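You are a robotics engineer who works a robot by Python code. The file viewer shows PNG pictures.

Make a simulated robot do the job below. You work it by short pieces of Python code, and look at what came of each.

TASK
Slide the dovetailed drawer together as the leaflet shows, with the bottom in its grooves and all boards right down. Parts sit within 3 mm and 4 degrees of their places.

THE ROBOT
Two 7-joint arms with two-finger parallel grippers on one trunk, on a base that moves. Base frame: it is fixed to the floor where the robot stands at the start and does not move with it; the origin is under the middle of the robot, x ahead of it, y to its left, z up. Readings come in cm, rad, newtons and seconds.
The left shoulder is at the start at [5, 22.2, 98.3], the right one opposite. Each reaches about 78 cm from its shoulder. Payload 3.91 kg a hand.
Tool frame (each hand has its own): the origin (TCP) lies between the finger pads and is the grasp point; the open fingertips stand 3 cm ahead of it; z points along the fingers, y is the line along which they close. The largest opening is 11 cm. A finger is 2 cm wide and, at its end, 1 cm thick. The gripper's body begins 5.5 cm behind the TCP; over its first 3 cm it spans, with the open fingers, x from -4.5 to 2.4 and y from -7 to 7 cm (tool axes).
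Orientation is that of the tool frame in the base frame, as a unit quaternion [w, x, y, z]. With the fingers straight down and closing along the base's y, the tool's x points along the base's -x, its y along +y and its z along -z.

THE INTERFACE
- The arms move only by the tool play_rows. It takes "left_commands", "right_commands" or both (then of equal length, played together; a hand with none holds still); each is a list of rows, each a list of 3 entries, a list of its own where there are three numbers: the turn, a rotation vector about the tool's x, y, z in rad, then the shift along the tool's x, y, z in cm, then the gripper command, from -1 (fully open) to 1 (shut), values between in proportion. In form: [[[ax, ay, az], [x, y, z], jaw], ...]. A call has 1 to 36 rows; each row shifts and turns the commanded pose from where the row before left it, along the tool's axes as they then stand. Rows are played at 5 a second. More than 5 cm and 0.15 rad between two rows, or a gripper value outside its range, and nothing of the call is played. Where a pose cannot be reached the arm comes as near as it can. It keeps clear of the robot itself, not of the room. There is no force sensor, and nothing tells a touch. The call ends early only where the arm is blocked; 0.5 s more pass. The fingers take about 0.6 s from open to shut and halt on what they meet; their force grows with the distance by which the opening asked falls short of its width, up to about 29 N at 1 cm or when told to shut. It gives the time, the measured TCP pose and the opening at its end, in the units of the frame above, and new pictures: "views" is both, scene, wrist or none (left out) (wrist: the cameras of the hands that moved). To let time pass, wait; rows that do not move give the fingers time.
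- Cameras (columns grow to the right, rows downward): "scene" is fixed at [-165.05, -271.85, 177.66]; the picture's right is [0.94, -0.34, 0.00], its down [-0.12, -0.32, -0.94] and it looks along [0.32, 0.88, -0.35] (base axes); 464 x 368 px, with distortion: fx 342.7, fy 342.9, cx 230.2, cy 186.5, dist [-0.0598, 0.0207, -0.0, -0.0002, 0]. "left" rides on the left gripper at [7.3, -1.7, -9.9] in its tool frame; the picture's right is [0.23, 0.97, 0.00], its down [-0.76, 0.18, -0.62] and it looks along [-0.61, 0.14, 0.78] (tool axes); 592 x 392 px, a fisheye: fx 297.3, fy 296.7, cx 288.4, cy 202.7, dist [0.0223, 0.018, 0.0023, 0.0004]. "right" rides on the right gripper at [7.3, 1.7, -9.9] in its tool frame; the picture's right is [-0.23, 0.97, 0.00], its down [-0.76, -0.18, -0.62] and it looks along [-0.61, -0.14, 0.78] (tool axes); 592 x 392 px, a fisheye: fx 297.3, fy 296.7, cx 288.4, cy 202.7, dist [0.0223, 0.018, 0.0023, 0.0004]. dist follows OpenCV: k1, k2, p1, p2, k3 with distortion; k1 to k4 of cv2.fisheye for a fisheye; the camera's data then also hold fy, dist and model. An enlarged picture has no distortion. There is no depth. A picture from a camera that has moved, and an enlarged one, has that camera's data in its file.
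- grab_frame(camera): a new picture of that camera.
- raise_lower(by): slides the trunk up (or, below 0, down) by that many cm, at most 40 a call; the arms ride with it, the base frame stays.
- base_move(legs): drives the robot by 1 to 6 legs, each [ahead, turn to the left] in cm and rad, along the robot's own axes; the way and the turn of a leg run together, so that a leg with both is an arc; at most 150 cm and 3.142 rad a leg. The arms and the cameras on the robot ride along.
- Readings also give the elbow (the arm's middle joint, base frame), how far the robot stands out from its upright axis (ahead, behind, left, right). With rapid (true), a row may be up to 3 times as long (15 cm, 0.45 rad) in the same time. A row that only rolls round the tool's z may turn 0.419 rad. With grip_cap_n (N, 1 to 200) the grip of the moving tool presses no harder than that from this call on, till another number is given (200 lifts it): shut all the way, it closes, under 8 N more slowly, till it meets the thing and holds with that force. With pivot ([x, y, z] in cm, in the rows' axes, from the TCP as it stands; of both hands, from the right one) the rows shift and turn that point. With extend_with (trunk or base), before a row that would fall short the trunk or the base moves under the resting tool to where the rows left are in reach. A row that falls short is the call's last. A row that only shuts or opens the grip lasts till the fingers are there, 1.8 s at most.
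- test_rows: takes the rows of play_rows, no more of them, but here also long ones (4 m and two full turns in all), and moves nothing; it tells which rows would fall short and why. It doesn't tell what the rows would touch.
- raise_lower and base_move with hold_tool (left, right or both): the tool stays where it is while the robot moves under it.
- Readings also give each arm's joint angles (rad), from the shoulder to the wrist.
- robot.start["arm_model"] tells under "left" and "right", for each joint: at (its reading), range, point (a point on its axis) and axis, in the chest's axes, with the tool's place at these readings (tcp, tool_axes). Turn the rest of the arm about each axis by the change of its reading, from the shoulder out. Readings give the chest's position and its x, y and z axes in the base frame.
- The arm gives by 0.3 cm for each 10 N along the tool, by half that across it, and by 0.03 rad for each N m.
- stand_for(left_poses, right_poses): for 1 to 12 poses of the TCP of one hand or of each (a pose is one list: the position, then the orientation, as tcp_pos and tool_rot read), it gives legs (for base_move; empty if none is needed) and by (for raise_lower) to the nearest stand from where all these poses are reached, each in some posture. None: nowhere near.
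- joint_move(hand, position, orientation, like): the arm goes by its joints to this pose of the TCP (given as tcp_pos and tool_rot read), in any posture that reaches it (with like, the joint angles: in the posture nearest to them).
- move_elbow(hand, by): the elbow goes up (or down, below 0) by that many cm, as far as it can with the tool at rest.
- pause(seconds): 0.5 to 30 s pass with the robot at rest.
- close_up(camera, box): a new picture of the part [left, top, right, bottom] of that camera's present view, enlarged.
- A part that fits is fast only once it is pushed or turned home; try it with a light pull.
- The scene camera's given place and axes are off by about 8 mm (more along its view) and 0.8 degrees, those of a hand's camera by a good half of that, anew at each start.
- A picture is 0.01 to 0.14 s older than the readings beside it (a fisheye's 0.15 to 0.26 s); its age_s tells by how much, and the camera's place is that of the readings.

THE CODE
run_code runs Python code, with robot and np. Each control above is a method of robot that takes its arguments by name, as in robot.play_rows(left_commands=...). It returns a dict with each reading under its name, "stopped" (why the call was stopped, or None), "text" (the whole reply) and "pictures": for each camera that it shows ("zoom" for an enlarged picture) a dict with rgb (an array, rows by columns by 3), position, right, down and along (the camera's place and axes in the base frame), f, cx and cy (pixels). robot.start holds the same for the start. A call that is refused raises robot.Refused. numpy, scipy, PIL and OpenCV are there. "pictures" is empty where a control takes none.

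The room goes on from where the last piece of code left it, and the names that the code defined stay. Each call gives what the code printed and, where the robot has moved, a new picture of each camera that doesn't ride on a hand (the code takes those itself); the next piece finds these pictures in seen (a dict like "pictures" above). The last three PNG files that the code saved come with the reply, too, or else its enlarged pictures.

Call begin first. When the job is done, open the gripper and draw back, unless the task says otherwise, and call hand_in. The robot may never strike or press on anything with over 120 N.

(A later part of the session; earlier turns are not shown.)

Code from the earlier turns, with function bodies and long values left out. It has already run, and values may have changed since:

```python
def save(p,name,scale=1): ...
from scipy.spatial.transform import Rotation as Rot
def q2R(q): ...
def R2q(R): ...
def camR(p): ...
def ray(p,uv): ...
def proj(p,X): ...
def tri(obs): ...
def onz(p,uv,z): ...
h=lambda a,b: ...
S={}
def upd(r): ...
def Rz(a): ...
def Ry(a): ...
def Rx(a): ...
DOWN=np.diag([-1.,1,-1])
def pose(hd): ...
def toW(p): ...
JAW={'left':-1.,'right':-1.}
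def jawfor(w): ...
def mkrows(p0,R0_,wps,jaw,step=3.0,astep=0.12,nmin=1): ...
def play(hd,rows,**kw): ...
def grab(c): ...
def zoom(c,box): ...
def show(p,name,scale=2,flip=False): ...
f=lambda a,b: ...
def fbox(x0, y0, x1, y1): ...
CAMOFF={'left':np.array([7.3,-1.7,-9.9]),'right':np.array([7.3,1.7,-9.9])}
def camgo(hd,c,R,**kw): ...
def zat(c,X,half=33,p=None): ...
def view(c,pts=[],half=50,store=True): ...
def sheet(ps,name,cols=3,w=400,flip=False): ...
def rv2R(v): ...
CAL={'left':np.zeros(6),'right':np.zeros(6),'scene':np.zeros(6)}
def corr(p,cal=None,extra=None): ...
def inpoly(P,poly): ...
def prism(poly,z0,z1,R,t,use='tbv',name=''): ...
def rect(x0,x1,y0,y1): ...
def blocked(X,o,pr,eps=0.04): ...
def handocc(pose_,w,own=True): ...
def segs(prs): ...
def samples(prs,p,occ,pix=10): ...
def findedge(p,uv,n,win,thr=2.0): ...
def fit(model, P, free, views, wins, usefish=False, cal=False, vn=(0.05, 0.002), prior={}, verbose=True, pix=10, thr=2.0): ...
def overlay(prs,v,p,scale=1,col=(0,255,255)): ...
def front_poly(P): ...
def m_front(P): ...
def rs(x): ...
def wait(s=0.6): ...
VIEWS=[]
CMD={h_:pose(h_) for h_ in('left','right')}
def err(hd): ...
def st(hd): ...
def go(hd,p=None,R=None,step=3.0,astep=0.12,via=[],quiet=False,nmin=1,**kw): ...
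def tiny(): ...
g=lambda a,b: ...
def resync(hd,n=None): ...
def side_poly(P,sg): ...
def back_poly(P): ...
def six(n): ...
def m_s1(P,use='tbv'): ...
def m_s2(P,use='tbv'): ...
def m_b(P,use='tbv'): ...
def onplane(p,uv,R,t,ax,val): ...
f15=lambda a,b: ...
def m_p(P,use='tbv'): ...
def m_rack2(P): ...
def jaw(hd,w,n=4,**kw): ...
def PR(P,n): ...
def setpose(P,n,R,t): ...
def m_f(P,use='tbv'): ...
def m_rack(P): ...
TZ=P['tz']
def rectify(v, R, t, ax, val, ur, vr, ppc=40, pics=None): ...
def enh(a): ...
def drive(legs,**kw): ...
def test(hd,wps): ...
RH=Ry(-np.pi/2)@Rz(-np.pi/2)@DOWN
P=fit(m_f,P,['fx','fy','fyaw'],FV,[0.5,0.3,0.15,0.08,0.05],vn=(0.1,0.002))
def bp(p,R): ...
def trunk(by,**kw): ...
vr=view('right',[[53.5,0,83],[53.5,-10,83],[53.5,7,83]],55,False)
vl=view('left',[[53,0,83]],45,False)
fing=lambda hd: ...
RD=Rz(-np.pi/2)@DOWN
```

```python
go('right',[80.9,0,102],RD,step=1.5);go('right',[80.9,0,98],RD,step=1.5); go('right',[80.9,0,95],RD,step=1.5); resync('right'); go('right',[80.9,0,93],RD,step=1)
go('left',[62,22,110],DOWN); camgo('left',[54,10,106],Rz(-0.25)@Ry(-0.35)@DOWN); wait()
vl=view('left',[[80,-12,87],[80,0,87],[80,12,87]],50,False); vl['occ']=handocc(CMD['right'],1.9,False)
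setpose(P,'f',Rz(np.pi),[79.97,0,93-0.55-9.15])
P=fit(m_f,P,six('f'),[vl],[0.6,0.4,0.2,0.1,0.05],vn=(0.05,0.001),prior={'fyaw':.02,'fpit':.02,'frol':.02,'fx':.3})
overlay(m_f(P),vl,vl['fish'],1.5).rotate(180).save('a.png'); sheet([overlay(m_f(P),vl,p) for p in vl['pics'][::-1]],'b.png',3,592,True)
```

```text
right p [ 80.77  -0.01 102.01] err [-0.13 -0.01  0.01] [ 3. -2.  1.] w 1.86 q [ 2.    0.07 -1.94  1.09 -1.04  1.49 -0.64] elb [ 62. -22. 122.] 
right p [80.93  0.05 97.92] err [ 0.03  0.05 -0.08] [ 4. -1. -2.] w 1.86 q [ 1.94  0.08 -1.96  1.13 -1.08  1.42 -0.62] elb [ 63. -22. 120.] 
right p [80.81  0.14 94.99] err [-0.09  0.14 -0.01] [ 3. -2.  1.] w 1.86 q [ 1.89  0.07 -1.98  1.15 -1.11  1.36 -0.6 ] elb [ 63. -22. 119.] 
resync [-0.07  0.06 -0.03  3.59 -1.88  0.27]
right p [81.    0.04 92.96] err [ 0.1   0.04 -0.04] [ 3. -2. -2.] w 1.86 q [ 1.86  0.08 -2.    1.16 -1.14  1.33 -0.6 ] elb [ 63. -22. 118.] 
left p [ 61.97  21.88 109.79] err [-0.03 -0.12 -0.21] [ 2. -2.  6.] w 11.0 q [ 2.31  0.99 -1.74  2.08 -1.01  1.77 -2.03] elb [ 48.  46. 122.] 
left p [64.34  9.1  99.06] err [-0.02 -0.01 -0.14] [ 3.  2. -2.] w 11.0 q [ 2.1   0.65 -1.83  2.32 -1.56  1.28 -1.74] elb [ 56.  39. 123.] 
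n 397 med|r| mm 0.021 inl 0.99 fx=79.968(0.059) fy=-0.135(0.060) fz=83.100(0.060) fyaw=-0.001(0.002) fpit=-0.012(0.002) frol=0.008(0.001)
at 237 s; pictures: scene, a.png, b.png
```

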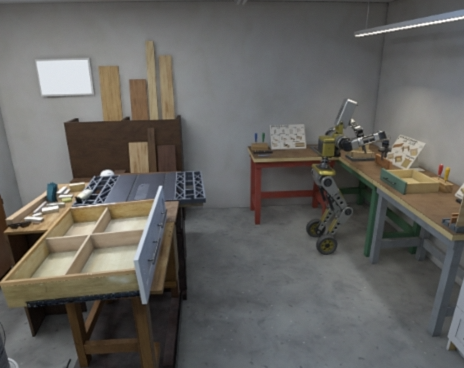

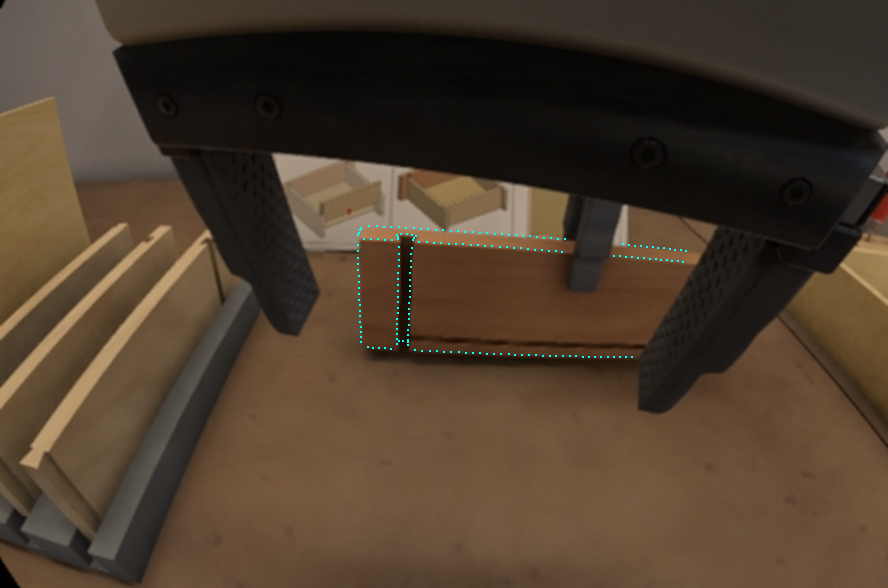

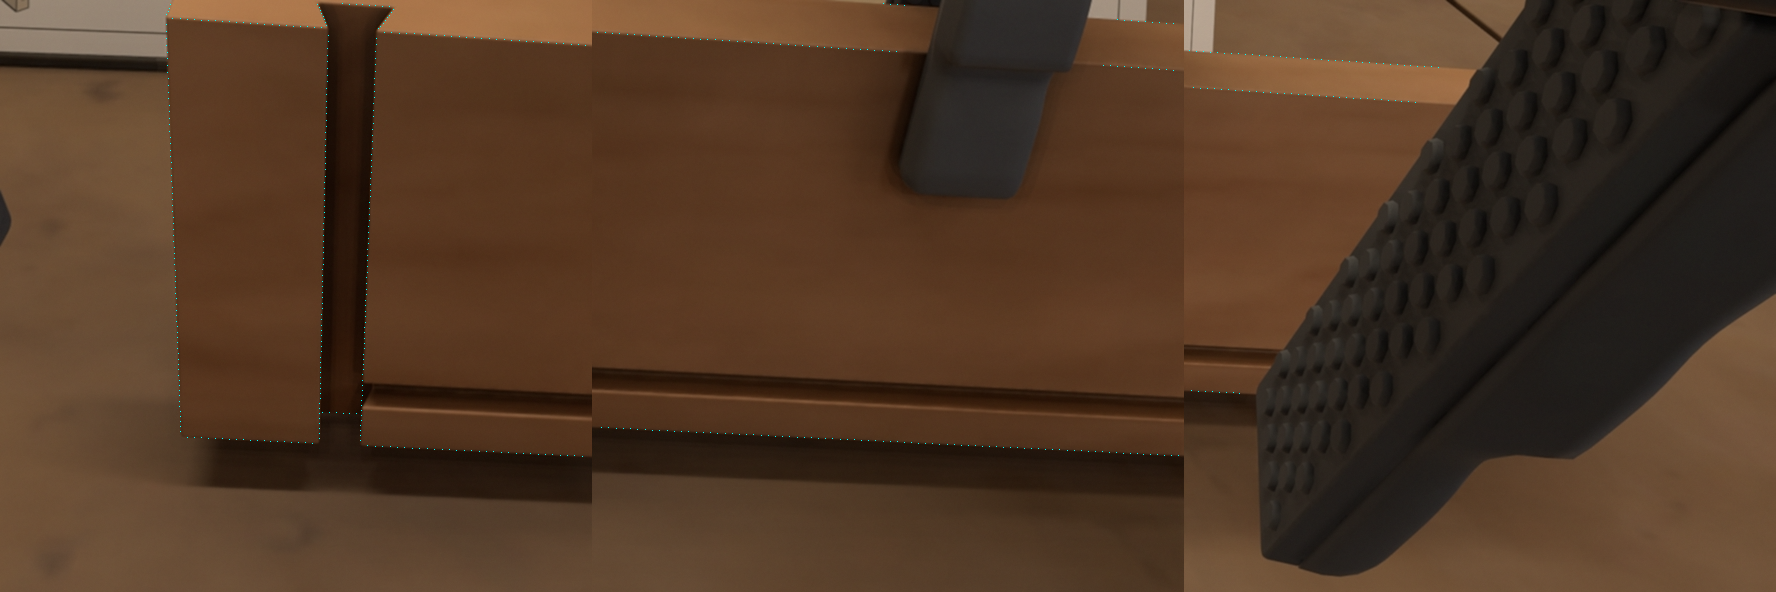

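```python
RD2=Ry(0.007)@Rx(-0.006)@RD
go('right',[80.97,0,92.2],RD2,step=0.3); go('right',[80.97,0,91.75],RD2,step=0.12); wait()
def fitf(hd,pts,occ=[],wins=[0.5,0.3,0.15,0.08,0.05],free=None):
    global P
    v=view(hd,pts,50,False); v['occ']=occ
    P=fit(m_f,P,free or six('f'),[v],wins,vn=(0.05,0.001),prior={'fyaw':.02,'fpit':.02,'frol':.02,'fx':.3}); return v
P['fz']=TZ
FPt=[[80,-12,86],[80,0,86],[80,12,86]]
v=fitf('left',FPt,handocc(CMD['right'],1.9,False))
jaw('right',2.4,3); jaw('right',4.0,3)
go('right',[80.97,0,97],RD2,step=0.7); wait()
v=fitf('left',FPt,handocc(CMD['right'],4,False))
overlay(m_f(P),v,v['fish'],1.5).rotate(180).save('a.png')
```

```text
right p [81.12 -0.08 92.25] err [ 0.15 -0.08  0.05] [ 1. -1. -2.] w 1.86 q [ 1.84  0.06 -2.01  1.14 -1.14  1.33 -0.61] elb [ 64. -22. 117.] 
right p [80.85  0.04 91.84] err [-0.12  0.04  0.09] [ 1. -1. -2.] w 1.86 q [ 1.83  0.06 -2.01  1.14 -1.14  1.32 -0.6 ] elb [ 64. -22. 117.] 
n 454 med|r| mm 0.027 inl 1.00 fx=79.746(0.059) fy=-0.203(0.061) fz=81.955(0.059) fyaw=-0.005(0.002) fpit=0.004(0.002) frol=-0.001(0.001)
right p [80.85  0.04 91.84] err [-0.12  0.04  0.09] [ 1. -1. -2.] w 2.36 q [ 1.83  0.06 -2.01  1.14 -1.14  1.32 -0.6 ] elb [ 64. -22. 117.] 
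right p [80.84  0.04 91.84] err [-0.13  0.04  0.09] [ 1. -1. -2.] w 3.94 q [ 1.83  0.06 -2.01  1.14 -1.14  1.32 -0.6 ] elb [ 64. -22. 117.] 
right p [80.87 -0.16 97.1 ] err [-0.1  -0.16  0.1 ] [ 1. -1. -2.] w 3.94 q [ 1.93  0.07 -1.99  1.12 -1.07  1.41 -0.63] elb [ 62. -22. 120.] 
n 468 med|r| mm 0.024 inl 0.99 fx=79.855(0.059) fy=-0.074(0.061) fz=82.012(0.059) fyaw=-0.002(0.002) fpit=-0.003(0.002) frol=0.002(0.001)
at 245 s; pictures: scene, a.png
```

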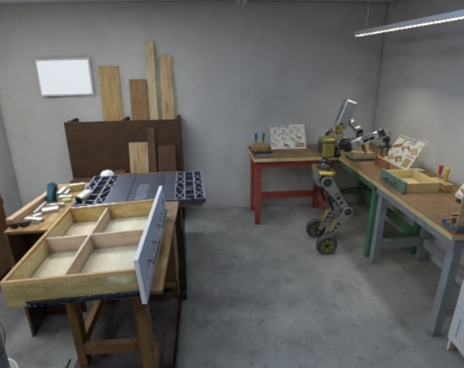

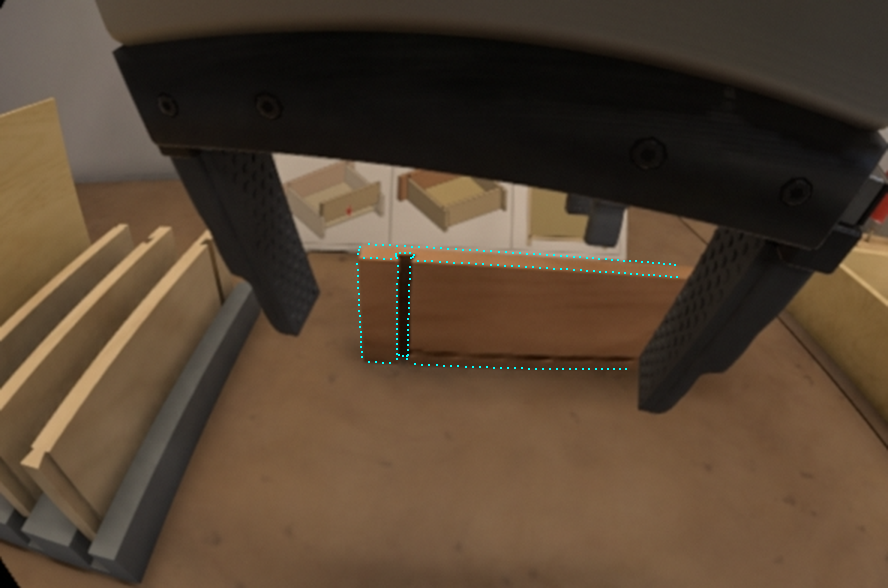

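```python
go('right',[79,-4,104],RD,step=1.5)
JAW['right']=-1
RA=Rz(np.pi/2)@Ry(-0.35)@DOWN
go('right',[72,-26,104],Rz(np.pi/2)@DOWN,via=[([74,-18,106],Rz(-np.pi)@DOWN)])
camgo('right',[76,-36,106],RA)
R1_,t1=PR(P,'s1'); gp=t1+R1_@[5.5,0,-1.5]; RG=Rz(0.010)@DOWN
JAW['left']=jawfor(3.0)
go('left',gp+[-3,-3,16],RG); go('left',gp+[0,0,12],RG);go('left',gp+[0,0,9],RG); resync('left',5); go('left',gp+[0,0,6],RG,step=1.5); wait()
v=view('left',[t1+[0,0,-2],t1+[0,4.8,-2],t1+[6,4.8,0],t1+[12,4.8,0]],50,False)
Q=fit(m_rack2,P,[],[v],[0.4,0.2,0.1,0.05],vn=(0.3,0.002)); print(camR(v['fish'])@v['ex'][:3],v['ex'][3:], v['fish']['position']-CMD['left'][0]-CMD['left'][1]@CAMOFF['left'])
overlay(m_rack2(P),v,v['fish'],1.5).rotate(180).save('a.png')
```

```text
right p [ 79.02  -4.09 104.12] err [ 0.02 -0.09  0.12] [-4. -2.  1.] w 3.94 q [ 2.08  0.21 -1.93  1.26 -1.03  1.51 -0.62] elb [ 61. -26. 124.] 
right p [ 72.14 -26.06 104.  ] err [ 0.14 -0.06  0.  ] [-1. -2. -3.] w 10.98 q [ 2.35  0.9  -2.17  1.79 -1.12  1.52  2.32] elb [ 50. -44. 124.] 
right p [ 77.52 -25.87  99.31] err [-0.18 -0.12  0.11] [ 2. -2.  1.] w 10.98 q [ 2.09  0.94 -2.09  1.54 -0.96  1.32  2.03] elb [ 52. -45. 119.] 
left p [ 64.96  24.28 105.24] err [-0.17  0.04  0.02] [ 0. -2. -2.] w 2.96 q [ 2.21  1.04 -1.83  2.05 -1.15  1.69 -2.14] elb [ 48.  47. 120.] 
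left p [ 67.95  27.27 101.05] err [-0.18  0.02 -0.17] [2. 2. 0.] w 2.96 q [ 2.12  1.08 -1.9   1.98 -1.28  1.62 -2.27] elb [ 48.  48. 118.] 
left p [67.91 27.45 98.07] err [-0.22  0.21 -0.15] [2. 0. 0.] w 2.96 q [ 2.06  1.1  -1.92  2.02 -1.34  1.56 -2.26] elb [ 48.  48. 117.] 
resync [-0.13  0.03 -0.13  1.8   0.23  0.44]
left p [68.02 27.28 95.35] err [-0.11  0.03  0.13] [2. 2. 0.] w 2.96 q [ 2.    1.1  -1.95  2.03 -1.4   1.5  -2.25] elb [ 48.  48. 116.] 
n 471 med|r| mm 0.062 inl 0.91 
[-0.13  0.03  0.03] [-0. -0. -0.] [ 0.06 -0.11  0.11]
at 258 s; pictures: scene, a.png
```

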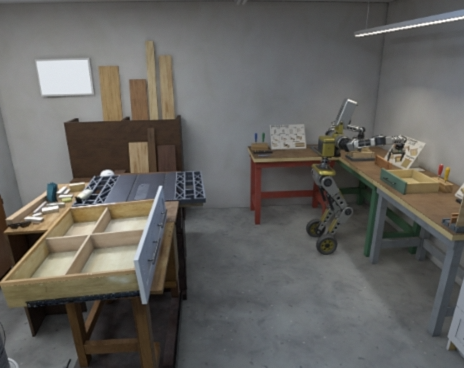

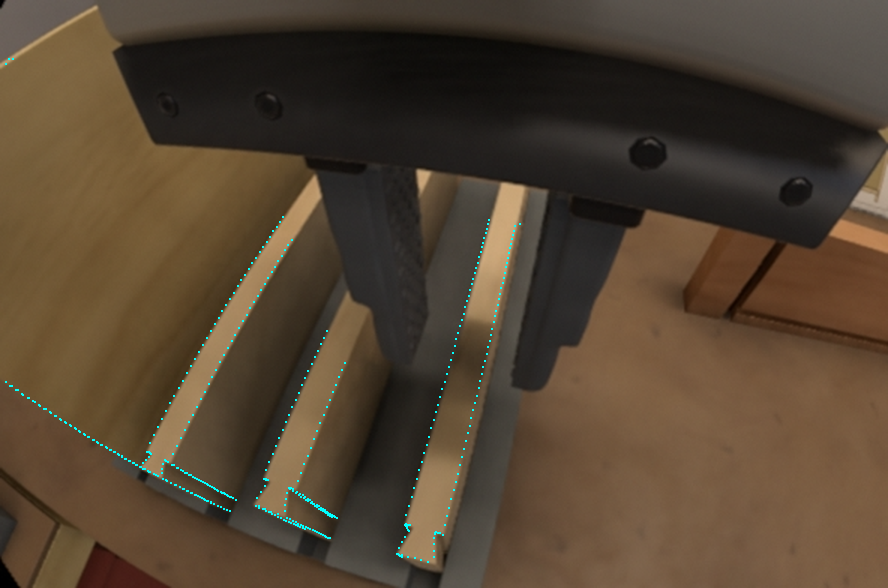

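```python
gp=t1+R1_@[4.8,0.06,-1.6]
go('left',gp+[0,0,5],RG,step=1); go('left',gp,RG,step=1)
jaw('left',0,5)
go('left',gp+[0,0,4],RG,step=0.6); go('left',gp+[0,0,12.5],RG,step=1.5); wait()
show(grab('left'),'a.png',1.5,True)
GR={}  # part pose in the tool frame
GR['s1']=(RG.T@R1_,RG.T@(t1-gp))
```

```text
left p [67.47 27.39 94.21] err [0.04 0.09 0.09] [2. 0. 0.] w 2.96 q [ 2.    1.12 -1.99  2.06 -1.42  1.47 -2.24] elb [ 48.  48. 116.] 
left p [67.38 27.46 89.07] err [-0.05  0.16 -0.05] [2. 0. 0.] w 2.96 q [ 1.89  1.11 -2.03  2.06 -1.53  1.36 -2.22] elb [ 49.  48. 114.] 
left p [67.24 27.31 89.22] err [-0.19  0.02  0.1 ] [-0.  2.  0.] w 1.17 q [ 1.89  1.11 -2.03  2.06 -1.52  1.36 -2.22] elb [ 49.  48. 114.] 
left p [67.46 27.43 93.15] err [0.03 0.13 0.03] [2. 2. 0.] w 1.17 q [ 1.99  1.11 -2.    2.06 -1.44  1.44 -2.24] elb [ 48.  48. 116.] 
left p [ 67.29  27.41 101.54] err [-0.13  0.12 -0.08] [1. 4. 0.] w 1.17 q [ 2.15  1.09 -1.91  2.   -1.26  1.64 -2.26] elb [ 47.  48. 118.]
at 266 s; pictures: scene, a.png
```

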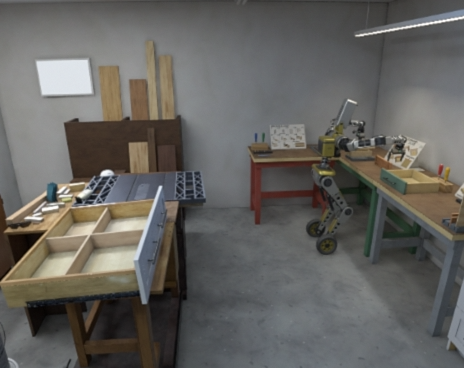

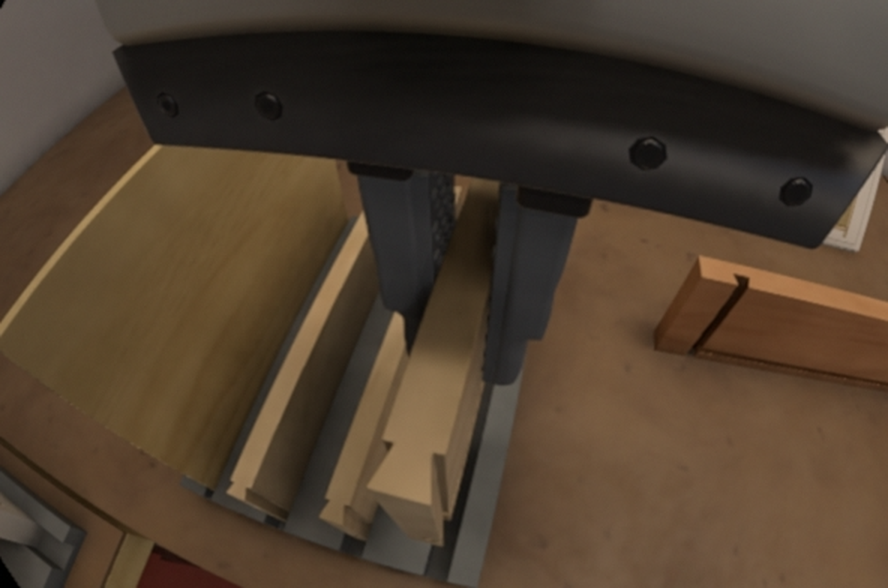

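```python
setpose(P,'f',Rz(np.pi-0.003),[79.82,-0.14,TZ])
def toolfor(n,Rp,tp):
    Rg,tg=GR[n]; R=Rp@Rg.T; return tp-R@tg,R
def partfrom(n,hd):
    t,R=CMD[hd]; Rg,tg=GR[n]; setpose(P,n,R@Rg,t+R@tg)
def sidetarget(n,hb,gap=0.05):
    Rf,tf=PR(P,'f'); return Rf,tf+Rf@[gap,P['Fs']*(1 if n=='s1' else -1),P['SH']+hb]
go('left',[72,6,103],RG,step=2)
go('left',[73,4,103],Rz(np.pi-0.003)@DOWN,via=[([73,5,103],Rz(1.6)@DOWN)],astep=0.1)
go('left',*toolfor('s1',*sidetarget('s1',P['FH']+3)),step=2)
go('left',*toolfor('s1',*sidetarget('s1',P['FH']+1.5)),step=0.8); wait()
partfrom('s1','left')
def sockpt(n,dz=0): 
    Rf,tf=PR(P,'f'); return tf+Rf@[-0.4,P['Fs']*(1 if n=='s1' else -1),P['FH']+dz]
def two(n,dzs=(0.5,6)):
    R_,t_=PR(P,n)
    vl=view('left',[],store=False); vl['pics']=[zat('left',sockpt(n),33,vl['fish']),zat('left',t_+R_@[0.3,0,0],45,vl['fish'])]
    vr=view('right',[],store=False); vr['pics']=[zat('right',sockpt(n,dzs[0]),33,vr['fish']),zat('right',sockpt(n,dzs[1]),45,vr['fish']),zat('right',sockpt(n,-6),45,vr['fish']),zat('right',t_+R_@[19,0,-4],60,vr['fish']),zat('right',sockpt('s2' if n=='s1' else 's1',-3),45,vr['fish'])]
    for v in(vl,vr):
        for p in v['pics']: p['hand']=v['hand']
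    vr['occ']=handocc(CMD['left'],S['left_width'],False); vl['occ']=handocc(CMD['right'],S['right_width'],False)
    return vl,vr
vl,vr=two('s1')
m_a=lambda P:m_f(P)+m_s1(P)
sheet([overlay(m_a(P),v,v['fish'],1.5) for v in(vl,vr)],'a.png',2,888,True)
sheet([overlay(m_a(P),v,p) for v in(vl,vr) for p in v['pics']][:6],'b.png',3,592,True)
```

```text
left p [ 71.97   5.97 103.25] err [-0.03 -0.03  0.25] [1. 4. 0.] w 1.17 q [ 2.06  0.39 -1.8   1.64 -1.12  1.51 -1.95] elb [ 59.  32. 124.] 
left p [ 73.18   4.1  103.15] err [0.18 0.1  0.15] [ 2.  0. -5.] w 1.17 q [ 2.35  0.17 -2.24  1.56 -0.74  1.23  0.95] elb [ 56.  26. 130.] 
left p [ 74.88 -11.79 100.59] err [-0.05  0.24  0.14] [ 4. -0. -5.] w 1.17 q [ 2.07 -0.3  -2.06  0.95 -0.8   1.4   1.04] elb [ 59.  12. 123.] 
left p [ 74.88 -11.87  99.14] err [-0.06  0.15  0.19] [ 4. -0. -5.] w 1.17 q [ 2.05 -0.3  -2.08  0.98 -0.82  1.37  1.05] elb [ 60.  12. 123.]
at 279 s; pictures: scene, a.png, b.png
```

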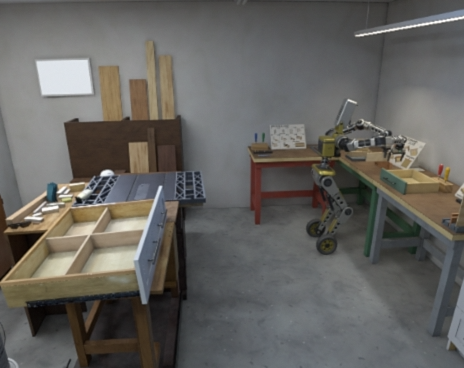

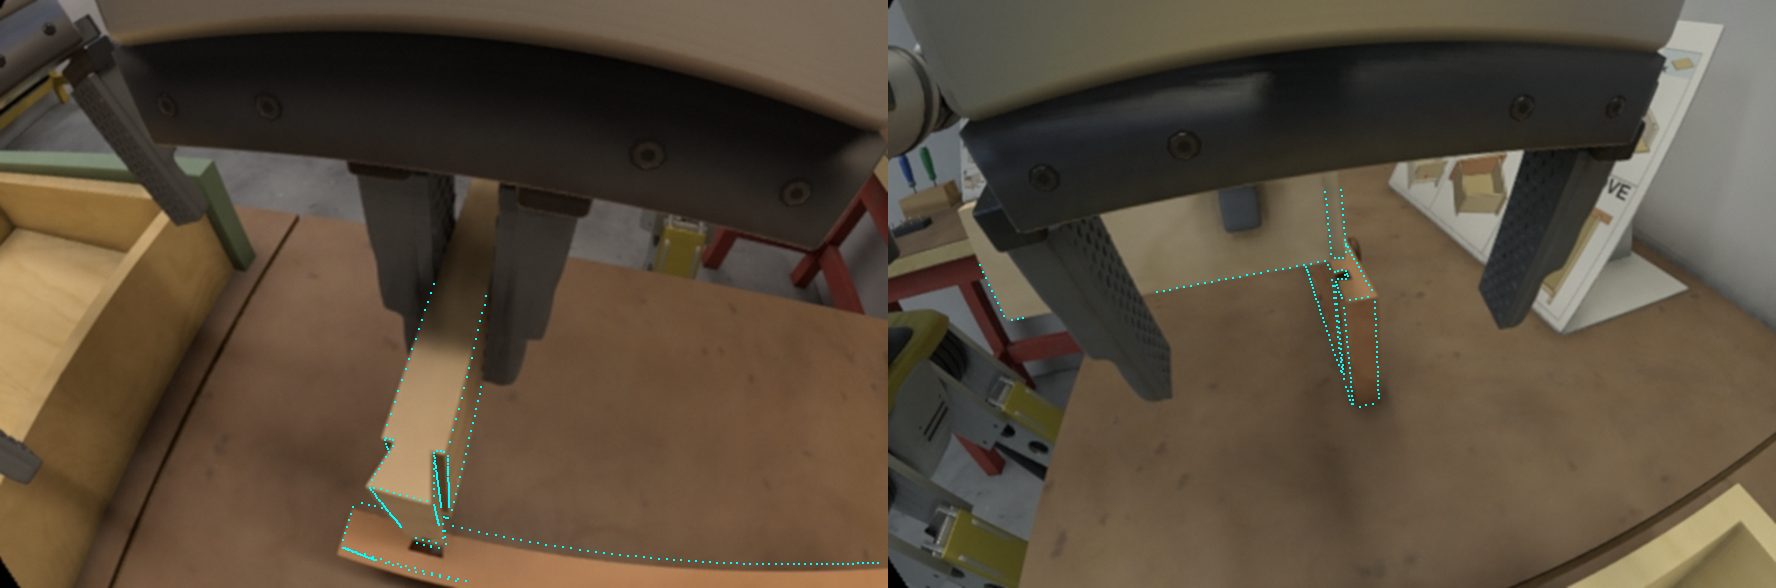

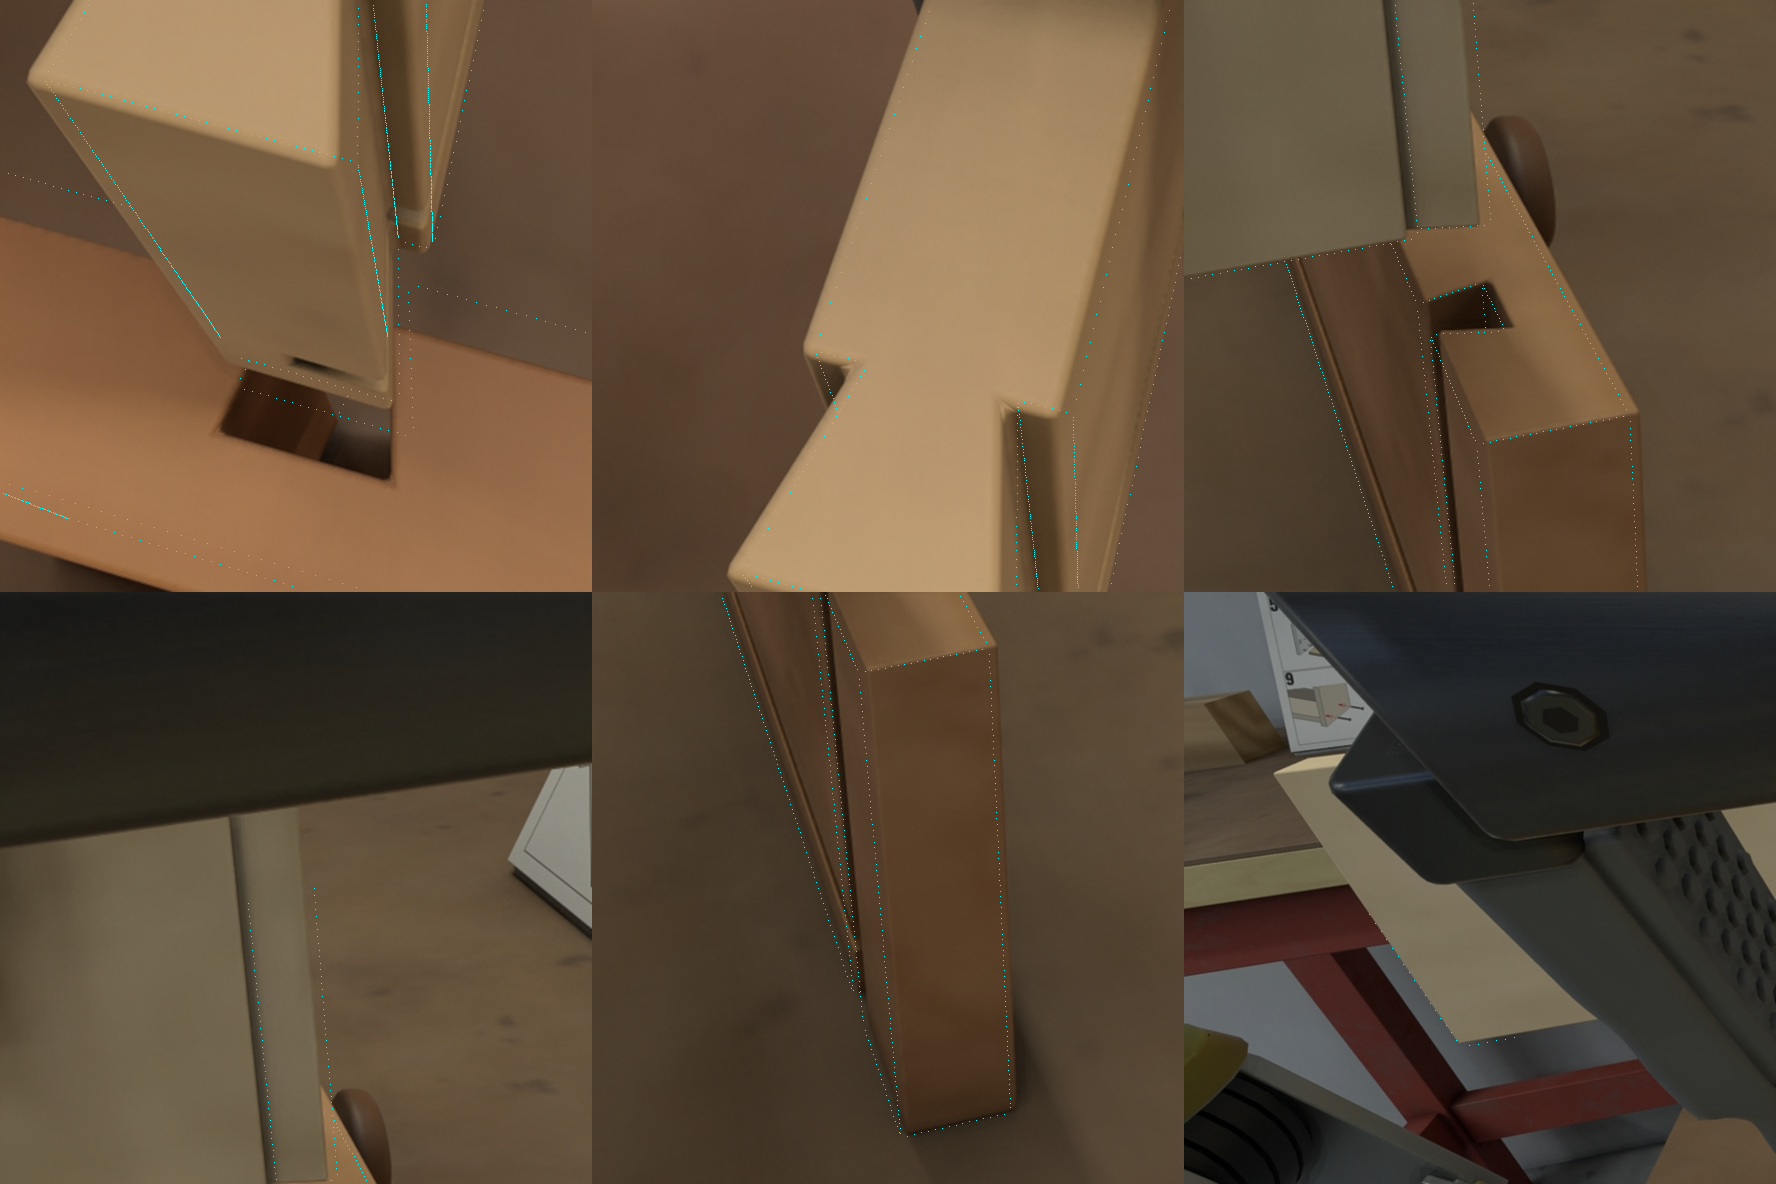

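```python
def nouse(prs): return [dict(o,use='') for o in prs]
def addz(v,X,half):
    p=zat(v['hand'],X,half,v['fish']); p['hand']=v['hand']; v['pics'].append(p)
def bake(v):
    # fold the solved view offset into the pictures so later fits start from it
    for p in [v['fish']]+v['pics']:
        q=corr(p,None,v['ex']); Rq=camR(q); c=CAL[v['hand']]; Rc=Rq@rv2R(c[3:]).T
        p['position']=q['position']-Rc@c[:3]; p['right'],p['down'],p['along']=Rc.T
    v['ex0']=v.get('ex0',0)+v['ex']; v['ex']=np.zeros(6)
MS={'s1':m_s1,'s2':m_s2,'b':m_b,'p':m_p}
def rel(n):
    Rf,tf=PR(P,'f'); R_,t_=PR(P,n); Rr=Rf.T@R_; tr=Rf.T@(t_-tf); return Rr,tr
def siderep(n):
    Rr,tr=rel(n); ys=P['Fs']*(1 if n=='s1' else -1)
    bot=tr+Rr@[-0.45,0,-P['SH']]+[0.45,-ys,0]; top=tr+Rr@[-0.45,0,0]+[0.45,-ys,0]; rear=tr+Rr@[P['Sx'],0,0]-[0,ys,0]
    print(n,'tail bottom (gap,lat,z)',np.round(bot,3).tolist(),'top',np.round(top,3).tolist(),'dado top',np.round(rear,3).tolist(),'rot mrad',np.round(Rot.from_matrix(Rr).as_rotvec()*1000,1))
def fitpair(n,vs,others=[],w0=0.4):
    global P
    ref=lambda P:m_f(P)+sum([MS[k](P) for k in others],[])
    for v in vs:
        fit(lambda P:ref(P)+nouse(MS[n](P)),P,[],[v],[w0,w0*0.6,0.15,0.08],vn=(0.3,0.002),verbose=False); bake(v)
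    pri={k:(0.01 if k[-3:] in('yaw','pit','rol') else 0.3) for k in six(n)}
    P=fit(lambda P:nouse(ref(P))+MS[n](P),P,six(n),vs,[w0*0.7,0.18,0.12,0.07],vn=(0.03,0.001),prior=pri,verbose=False)
    P=fit(lambda P:ref(P)+MS[n](P),P,six(n),vs,[0.08,0.05,0.03],vn=(0.1,0.002),prior=pri,pix=7)
    for v in vs: print(v['hand'],np.round(camR(v['fish'])@(v['ex0']+v['ex'])[:3],2),np.round((v['ex0']+v['ex'])[3:]*1000,1))
addz(vl,sockpt('s1')+[0,8,0],45); addz(vl,sockpt('s1')+[0,-2,0],45); addz(vl,sockpt('s1')+[0,18,0],45)
fitpair('s1',[vl,vr]); siderep('s1')
sheet([overlay(m_a(P),v,p) for v,p in [(vl,vl['pics'][0]),(vl,vl['pics'][1]),(vl,vl['pics'][3]),(vr,vr['pics'][0]),(vr,vr['pics'][1]),(vr,vr['pics'][2])]],'b.png',3,592,True)
```

```text
n 3070 med|r| mm 0.063 inl 0.99 s1x=79.508(0.004) s1y=-11.953(0.012) s1z=100.538(0.007) s1yaw=-0.003(0.001) s1pit=0.005(0.001) s1rol=-0.000(0.001)
left [-0.18  0.13  0.1 ] [-6.2 -0.3  2. ]
right [0.03 0.03 0.12] [ 5.8  4.6 -0.9]
s1 tail bottom (gap,lat,z) [0.315, -0.021, 10.617] top [0.277, -0.024, 18.617] dado top [19.729, -0.085, 18.712] rot mrad [ 0.3 -4.8 -3.1]
at 279 s; pictures: b.png
```

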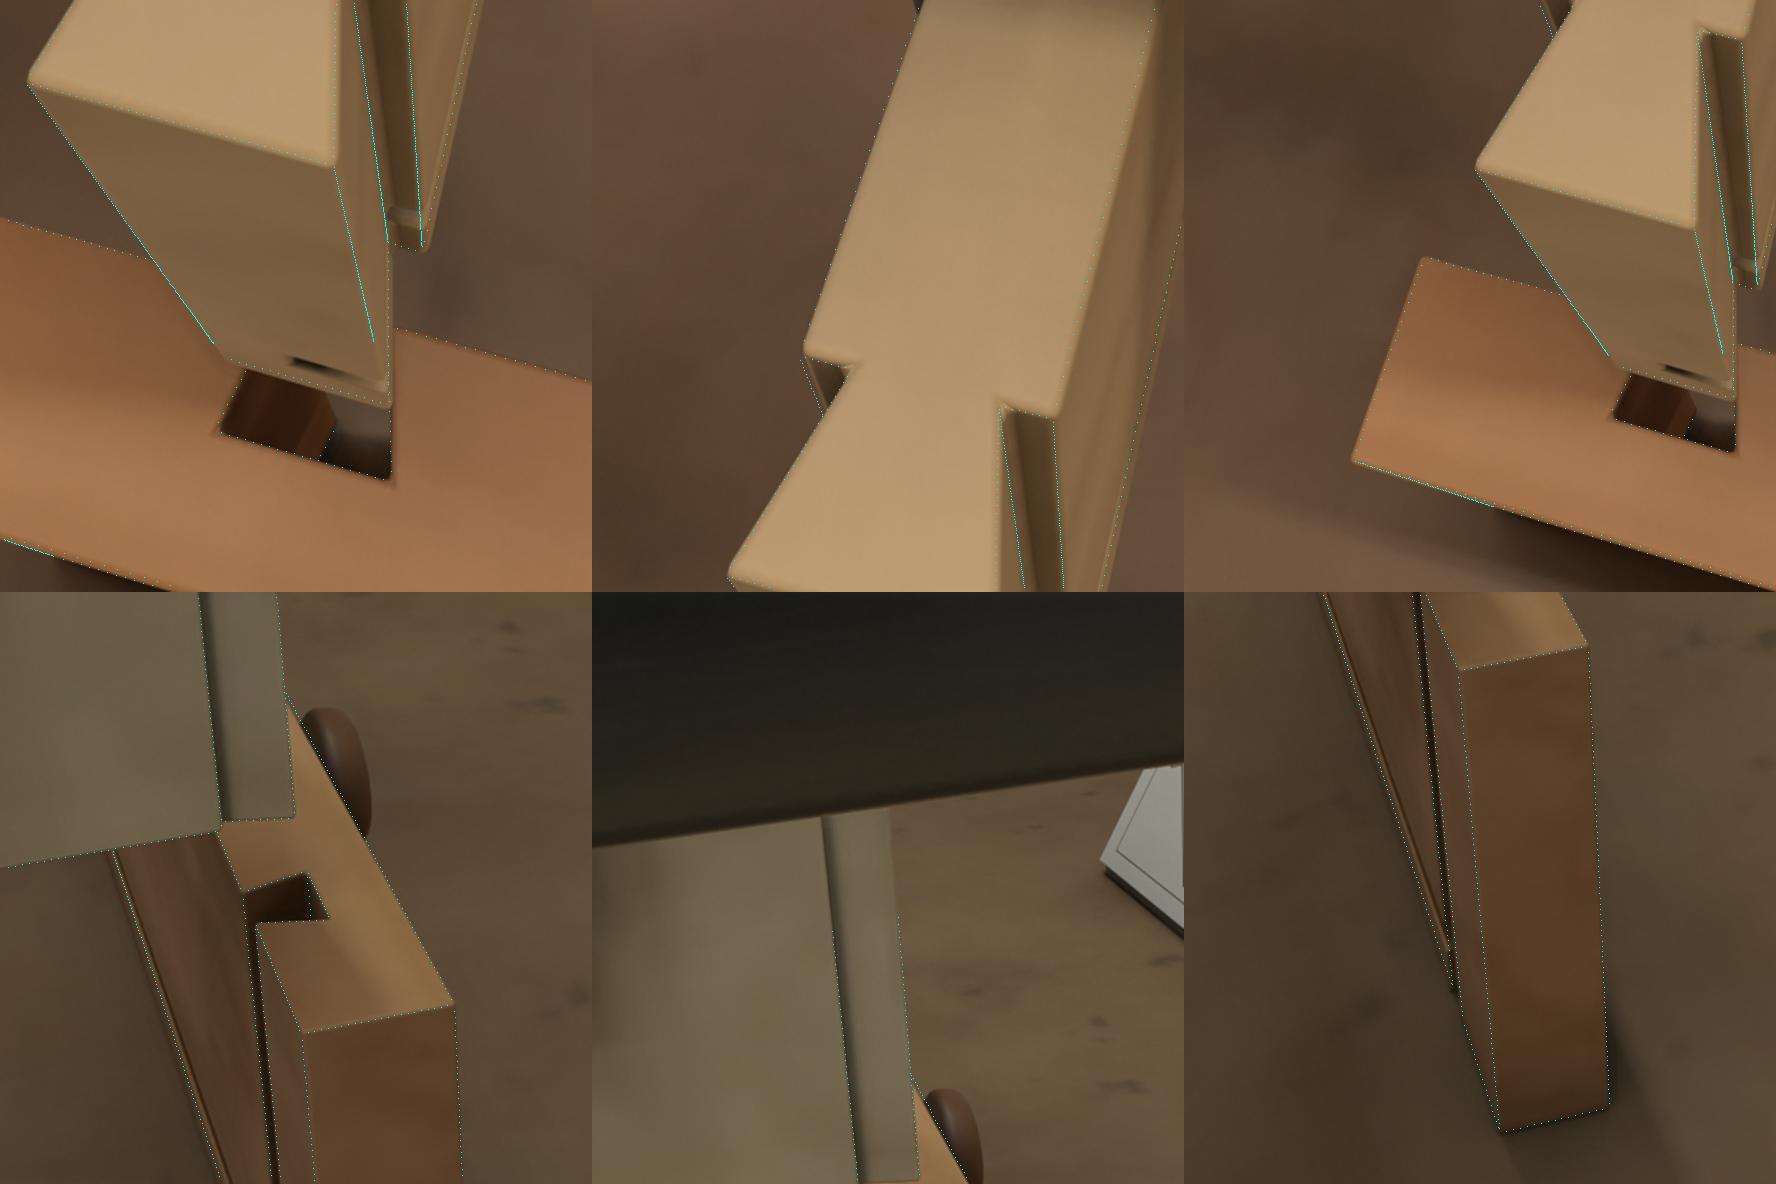

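```python
def movepart(n,hd,Rd,td,**kw):
    R_,t_=PR(P,n); t,R=CMD[hd]; dR=Rd@R_.T
    go(hd,td+dR@(t-t_),dR@R,**kw); setpose(P,n,Rd,td)
def sidetarget(n,hb,gap=0.06,splay=0.006,lat=0):
    Rf,tf=PR(P,'f'); sg=1 if n=='s1' else -1
    return Rf@Rz(sg*splay),tf+Rf@[gap,P['Fs']*sg+lat+sg*splay*0.45,P['SH']+hb]
def look(n,others=[],w0=0.3,showit=True):
    R_,t_=PR(P,n); sg=1 if n=='s1' else -1
    vl=view('left',[],store=False); vr=view('right',[],store=False)
    for X,hf in [(sockpt(n),33),(t_+R_@[0.3,0,0],45),(sockpt(n)+[0,8*sg,0],45),(sockpt(n)+[0,-2*sg,0],45),(sockpt(n)+[0,18*sg,0],45)]: addz(vl,X,hf)
    for X,hf in [(sockpt(n,0.5),33),(t_+R_@[0,0,-2.5],45),(sockpt(n,-6),45),(t_+R_@[19,0,-5],60),(t_+R_@[7,0,-6],50)]: addz(vr,X,hf)
    vr['occ']=handocc(CMD['left'],S['left_width'],False); vl['occ']=handocc(CMD['right'],S['right_width'],False)
    fitpair(n,[vl,vr],others,w0); siderep(n)
    m=m_f(P)+sum([MS[k](P) for k in others+[n]],[])
    if showit: sheet([overlay(m,v,p) for v,p in [(vl,vl['pics'][0]),(vr,vr['pics'][0]),(vr,vr['pics'][2])]],'b.png',3,592,True)
    return vl,vr
movepart('s1','left',*sidetarget('s1',P['FH']+0.3),step=0.3); wait()
vl,vr=look('s1',w0=0.4)
```

```text
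left p [ 75.21 -11.95  97.82] err [0.05 0.15 0.08] [-0.  2. -5.] w 1.17 q [ 2.   -0.29 -2.04  0.96 -0.89  1.38  1.08] elb [ 60.  12. 121.] 
n 2840 med|r| mm 0.057 inl 0.99 s1x=79.813(0.005) s1y=-12.065(0.014) s1z=99.473(0.007) s1yaw=-0.006(0.001) s1pit=-0.001(0.001) s1rol=-0.001(0.002)
left [-0.31 -0.    0.22] [-0.3 -0.7  1.6]
right [-0.1   0.01  0.1 ] [ 3.8  0.1 -0.6]
s1 tail bottom (gap,lat,z) [-0.04, 0.092, 9.555] top [-0.029, 0.087, 17.555] dado top [19.424, 0.083, 17.528] rot mrad [ 0.7  1.3 -0.2]
at 281 s; pictures: scene, b.png
```

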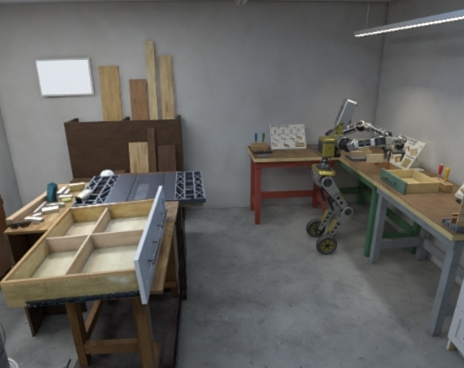

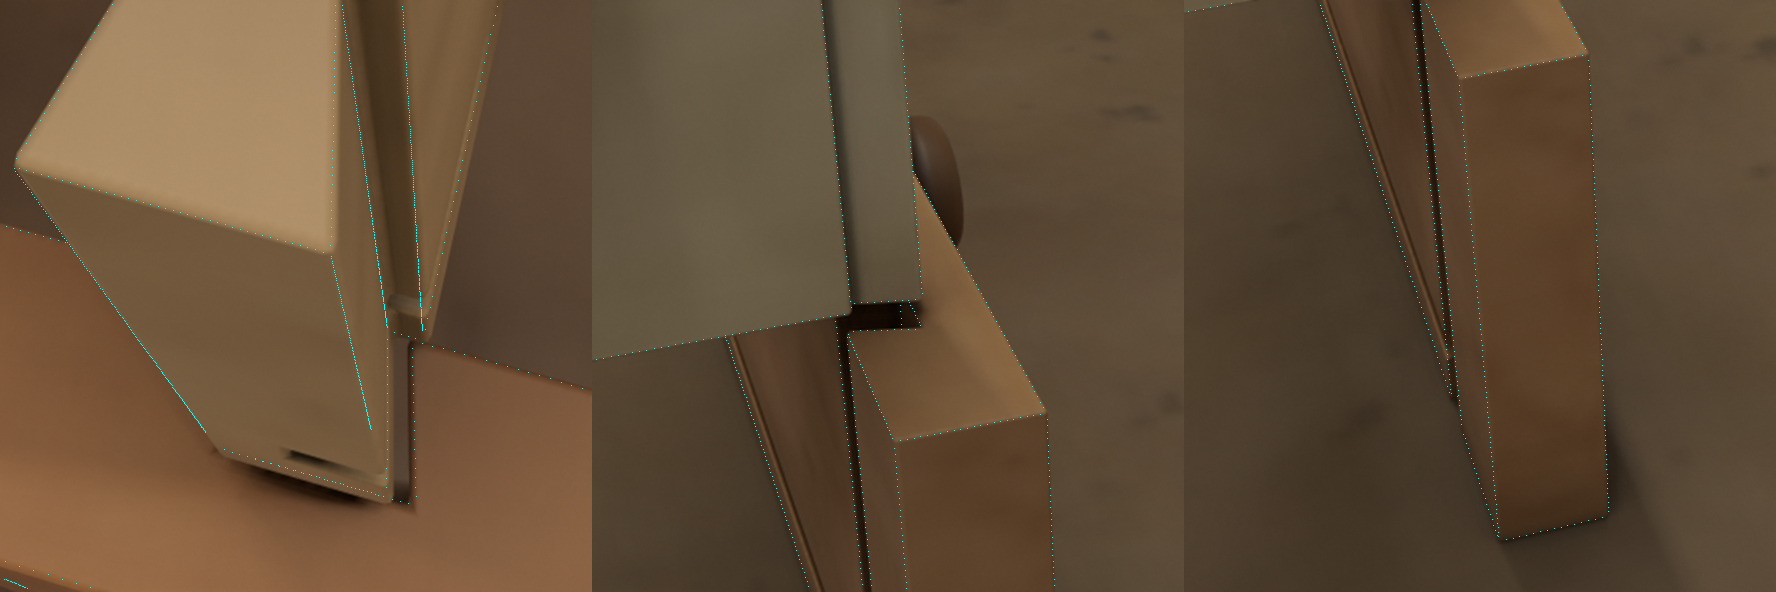

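```python
def tailerr(n):
    Rr,tr=rel(n); ys=P['Fs']*(1 if n=='s1' else -1); return tr+Rr@[-0.45,0,-P['SH']]+[0.45,-ys,0]
def shiftpart(n,hd,d,**kw):
    R_,t_=PR(P,n); movepart(n,hd,R_,t_+np.array(d),**kw)
def centre(n,hb,others=[],tol=0.022,N=5,gap=0.06):
    for i in range(N):
        e=np.array([gap,0,P['FH']+hb])-tailerr(n)
        if np.all(abs(e[:2])<tol) and abs(e[2])<0.1: return True
        shiftpart(n,'left',PR(P,'f')[0]@e,step=0.2,nmin=2,quiet=True); wait(); look(n,others)
    return False
print(centre('s1',0.2))
```

```text
n 2926 med|r| mm 0.061 inl 1.00 s1x=79.787(0.003) s1y=-11.892(0.009) s1z=99.140(0.007) s1yaw=0.003(0.001) s1pit=0.000(0.001) s1rol=-0.002(0.001)
left [-0.11  0.16  0.04] [-4.1  0.9  4. ]
right [ 0.01  0.11 -0.04] [ 4.3  3.8 -3.7]
s1 tail bottom (gap,lat,z) [-0.009, -0.069, 9.221] top [-0.002, -0.088, 17.221] dado top [19.45, -0.038, 17.204] rot mrad [2.4 0.9 2.5]
n 2914 med|r| mm 0.060 inl 0.98 s1x=79.629(0.004) s1y=-12.076(0.011) s1z=99.324(0.007) s1yaw=-0.003(0.001) s1pit=-0.006(0.001) s1rol=0.000(0.001)
left [-0.33  0.13  0.14] [6.7 0.9 2.1]
right [0.   0.09 0.04] [ 4.6  3.7 -5.5]
s1 tail bottom (gap,lat,z) [0.097, 0.117, 9.408] top [0.155, 0.098, 17.408] dado top [19.607, 0.085, 17.262] rot mrad [ 2.4  7.3 -0.7]
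n 2769 med|r| mm 0.061 inl 0.98 s1x=79.612(0.004) s1y=-12.033(0.011) s1z=99.219(0.008) s1yaw=-0.003(0.001) s1pit=-0.003(0.001) s1rol=0.002(0.001)
left [-0.36  0.16  0.06] [8.5 1.  2.1]
right [-0.03  0.03  0.02] [ 5.   3.5 -6.6]
s1 tail bottom (gap,lat,z) [0.092, 0.056, 9.305] top [0.173, 0.056, 17.305] dado top [19.624, -0.008, 17.104] rot mrad [-0.  10.1 -3.2]
n 2858 med|r| mm 0.068 inl 0.99 s1x=79.683(0.004) s1y=-11.762(0.010) s1z=99.207(0.006) s1yaw=0.010(0.001) s1pit=0.012(0.001) s1rol=-0.004(0.001)
left [-0.15  0.15  0.07] [-3.8  0.6  3.3]
right [-0.03  0.02  0.11] [ 5.   2.7 -1.9]
s1 tail bottom (gap,lat,z) [0.114, -0.189, 9.287] top [0.102, -0.22, 17.287] dado top [19.554, -0.077, 17.317] rot mrad [ 3.8 -1.5  7.2]
n 2860 med|r| mm 0.057 inl 0.99 s1x=79.685(0.004) s1y=-12.153(0.015) s1z=99.354(0.010) s1yaw=-0.013(0.001) s1pit=-0.010(0.000) s1rol=0.003(0.001)
left [-0.42 -0.15  0.33] [11.  -0.6  1.6]
right [-0.08 -0.   -0.04] [-0.7  1.5 -2.8]
s1 tail bottom (gap,lat,z) [0.029, 0.184, 9.439] top [0.099, 0.177, 17.439] dado top [19.55, 0.066, 17.265] rot mrad [ 0.8  8.7 -5.6]
False
at 287 s; pictures: scene, b.png
```

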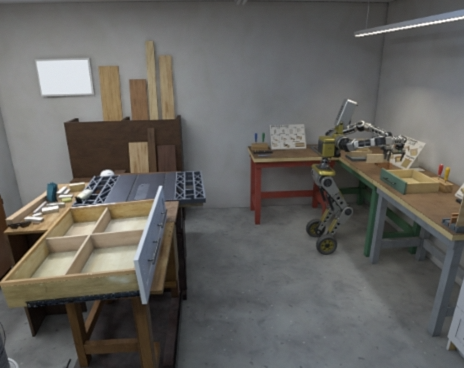

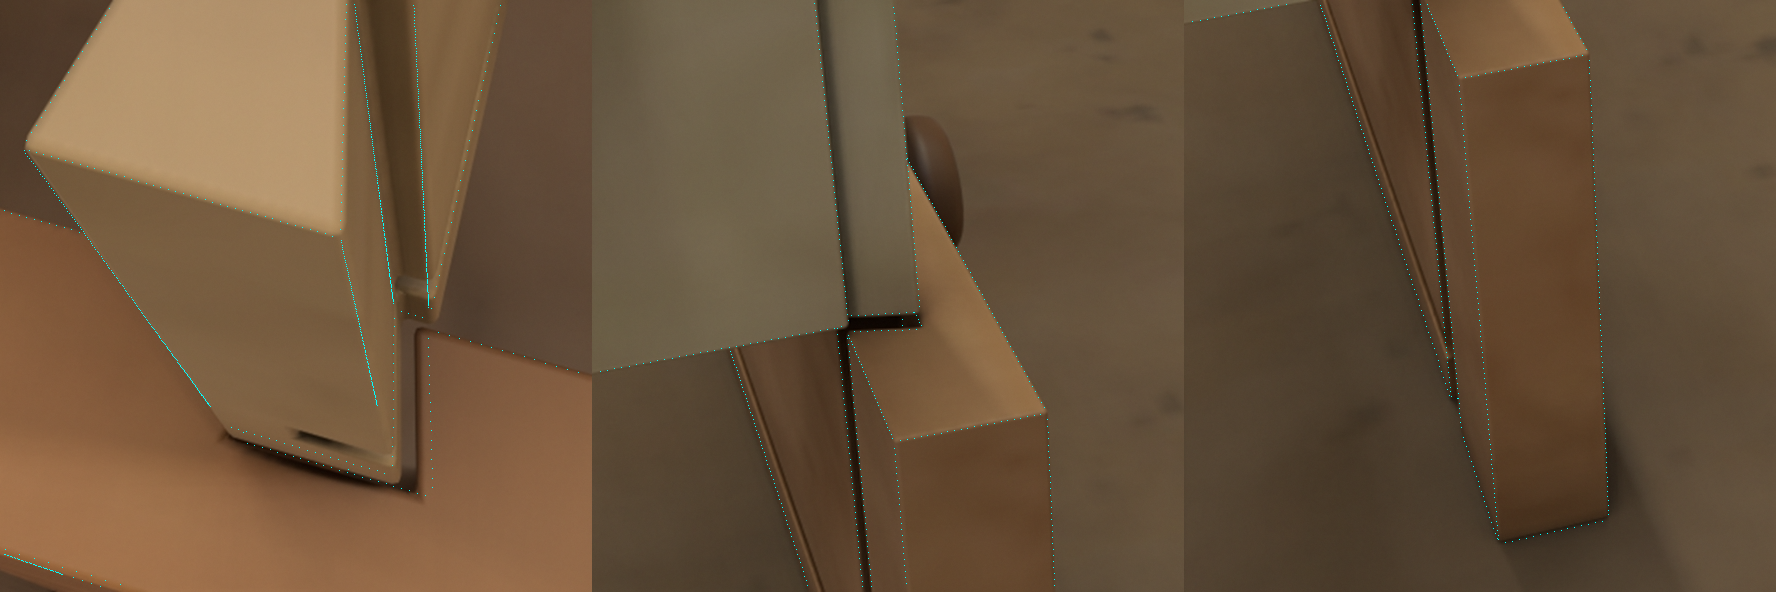

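```python
MOUNT={}
for h_ in('left','right'):
    vs=[v for v in VIEWS if v['hand']==h_]
    MOUNT[h_]=Rot.from_matrix([v['pose'][1].T@camR(v['fish']) for v in vs]).mean().as_matrix()
EXT={'left':np.zeros(6),'right':np.zeros(6)}
def setnom(p,hd):
    t,R=CMD[hd]; Rc=R@MOUNT[hd]; p['position']=t+R@CAMOFF[hd]; p['right'],p['down'],p['along']=Rc.T; p['hand']=hd
def tview(hd,zs,occ=True):
    p=grab(hd); setnom(p,hd); pc=corr(p,None,EXT[hd]); pics=[]
    for X,hf in zs:
        u,w=proj(pc,X)[0]
        if -20<u<612 and -20<w<412: z=zat(hd,X,hf,pc); setnom(z,hd); pics.append(z)
    o='left' if hd=='right' else 'right'
    v=dict(hand=hd,fish=p,pics=pics,pose=CMD[hd],w=S[hd+'_width'],ex=EXT[hd].copy(),occ=handocc(CMD[o],S[o+'_width'],False) if occ else [])
    bake(v); return v
def commit(v): bake(v); EXT[v['hand']]=v['ex0'].copy()
def campose(v):
    pc=corr(v['fish'],None,v['ex']); return camR(pc),pc['position']
def zs_side(n):
    R_,t_=PR(P,n); sg=1 if n=='s1' else -1
    return ([(sockpt(n),33),(t_+R_@[0.3,0,0],45),(sockpt(n)+[0,8*sg,0],45),(sockpt(n)+[0,-2.5*sg,0],33),(sockpt(n)+[0,20*sg,0],45)],
            [(sockpt(n,0.5),33),(t_+R_@[0,0,-2.5],45),(sockpt(n,-6),45),(t_+R_@[19,0,-5],60),(t_+R_@[7,0,-6],50)])
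EXT['left']=np.zeros(6)
zl,zr=zs_side('s1'); vl=tview('left',zl); vr=tview('right',zr)
def m_fbox(P): return [prism(rect(-P['FT'],0,-P['FL']/2,P['FL']/2),0,P['FH'],*PR(P,'f'),'tbv')]
for v in(vl,vr):
    fit(lambda P:m_fbox(P)+nouse(m_s1(P)),P,[],[v],[0.45,0.3,0.15,0.08],vn=(0.3,0.002)); bake(v)
    fit(lambda P:m_f(P)+nouse(m_s1(P)),P,[],[v],[0.05,0.03],vn=(0.1,0.002)); commit(v); print(np.round(EXT[v['hand']],3))
sheet([overlay(m_f(P)+nouse(m_s1(P)),v,p) for v,p in [(vl,vl['pics'][0]),(vl,vl['pics'][3]),(vl,vl['pics'][4]),(vr,vr['pics'][0]),(vr,vr['pics'][2]),(vr,vr['pics'][4])]],'b.png',3,592,True)
```

```text
n 344 med|r| mm 0.051 inl 0.90 
n 368 med|r| mm 0.020 inl 1.00 
[-0.11  0.05 -0.04 -0.01 -0.01  0.  ]
n 380 med|r| mm 0.122 inl 0.76 
n 434 med|r| mm 0.095 inl 1.00 
[-0.02 -0.12 -0.37  0.    0.01  0.  ]
at 287 s; pictures: b.png
```

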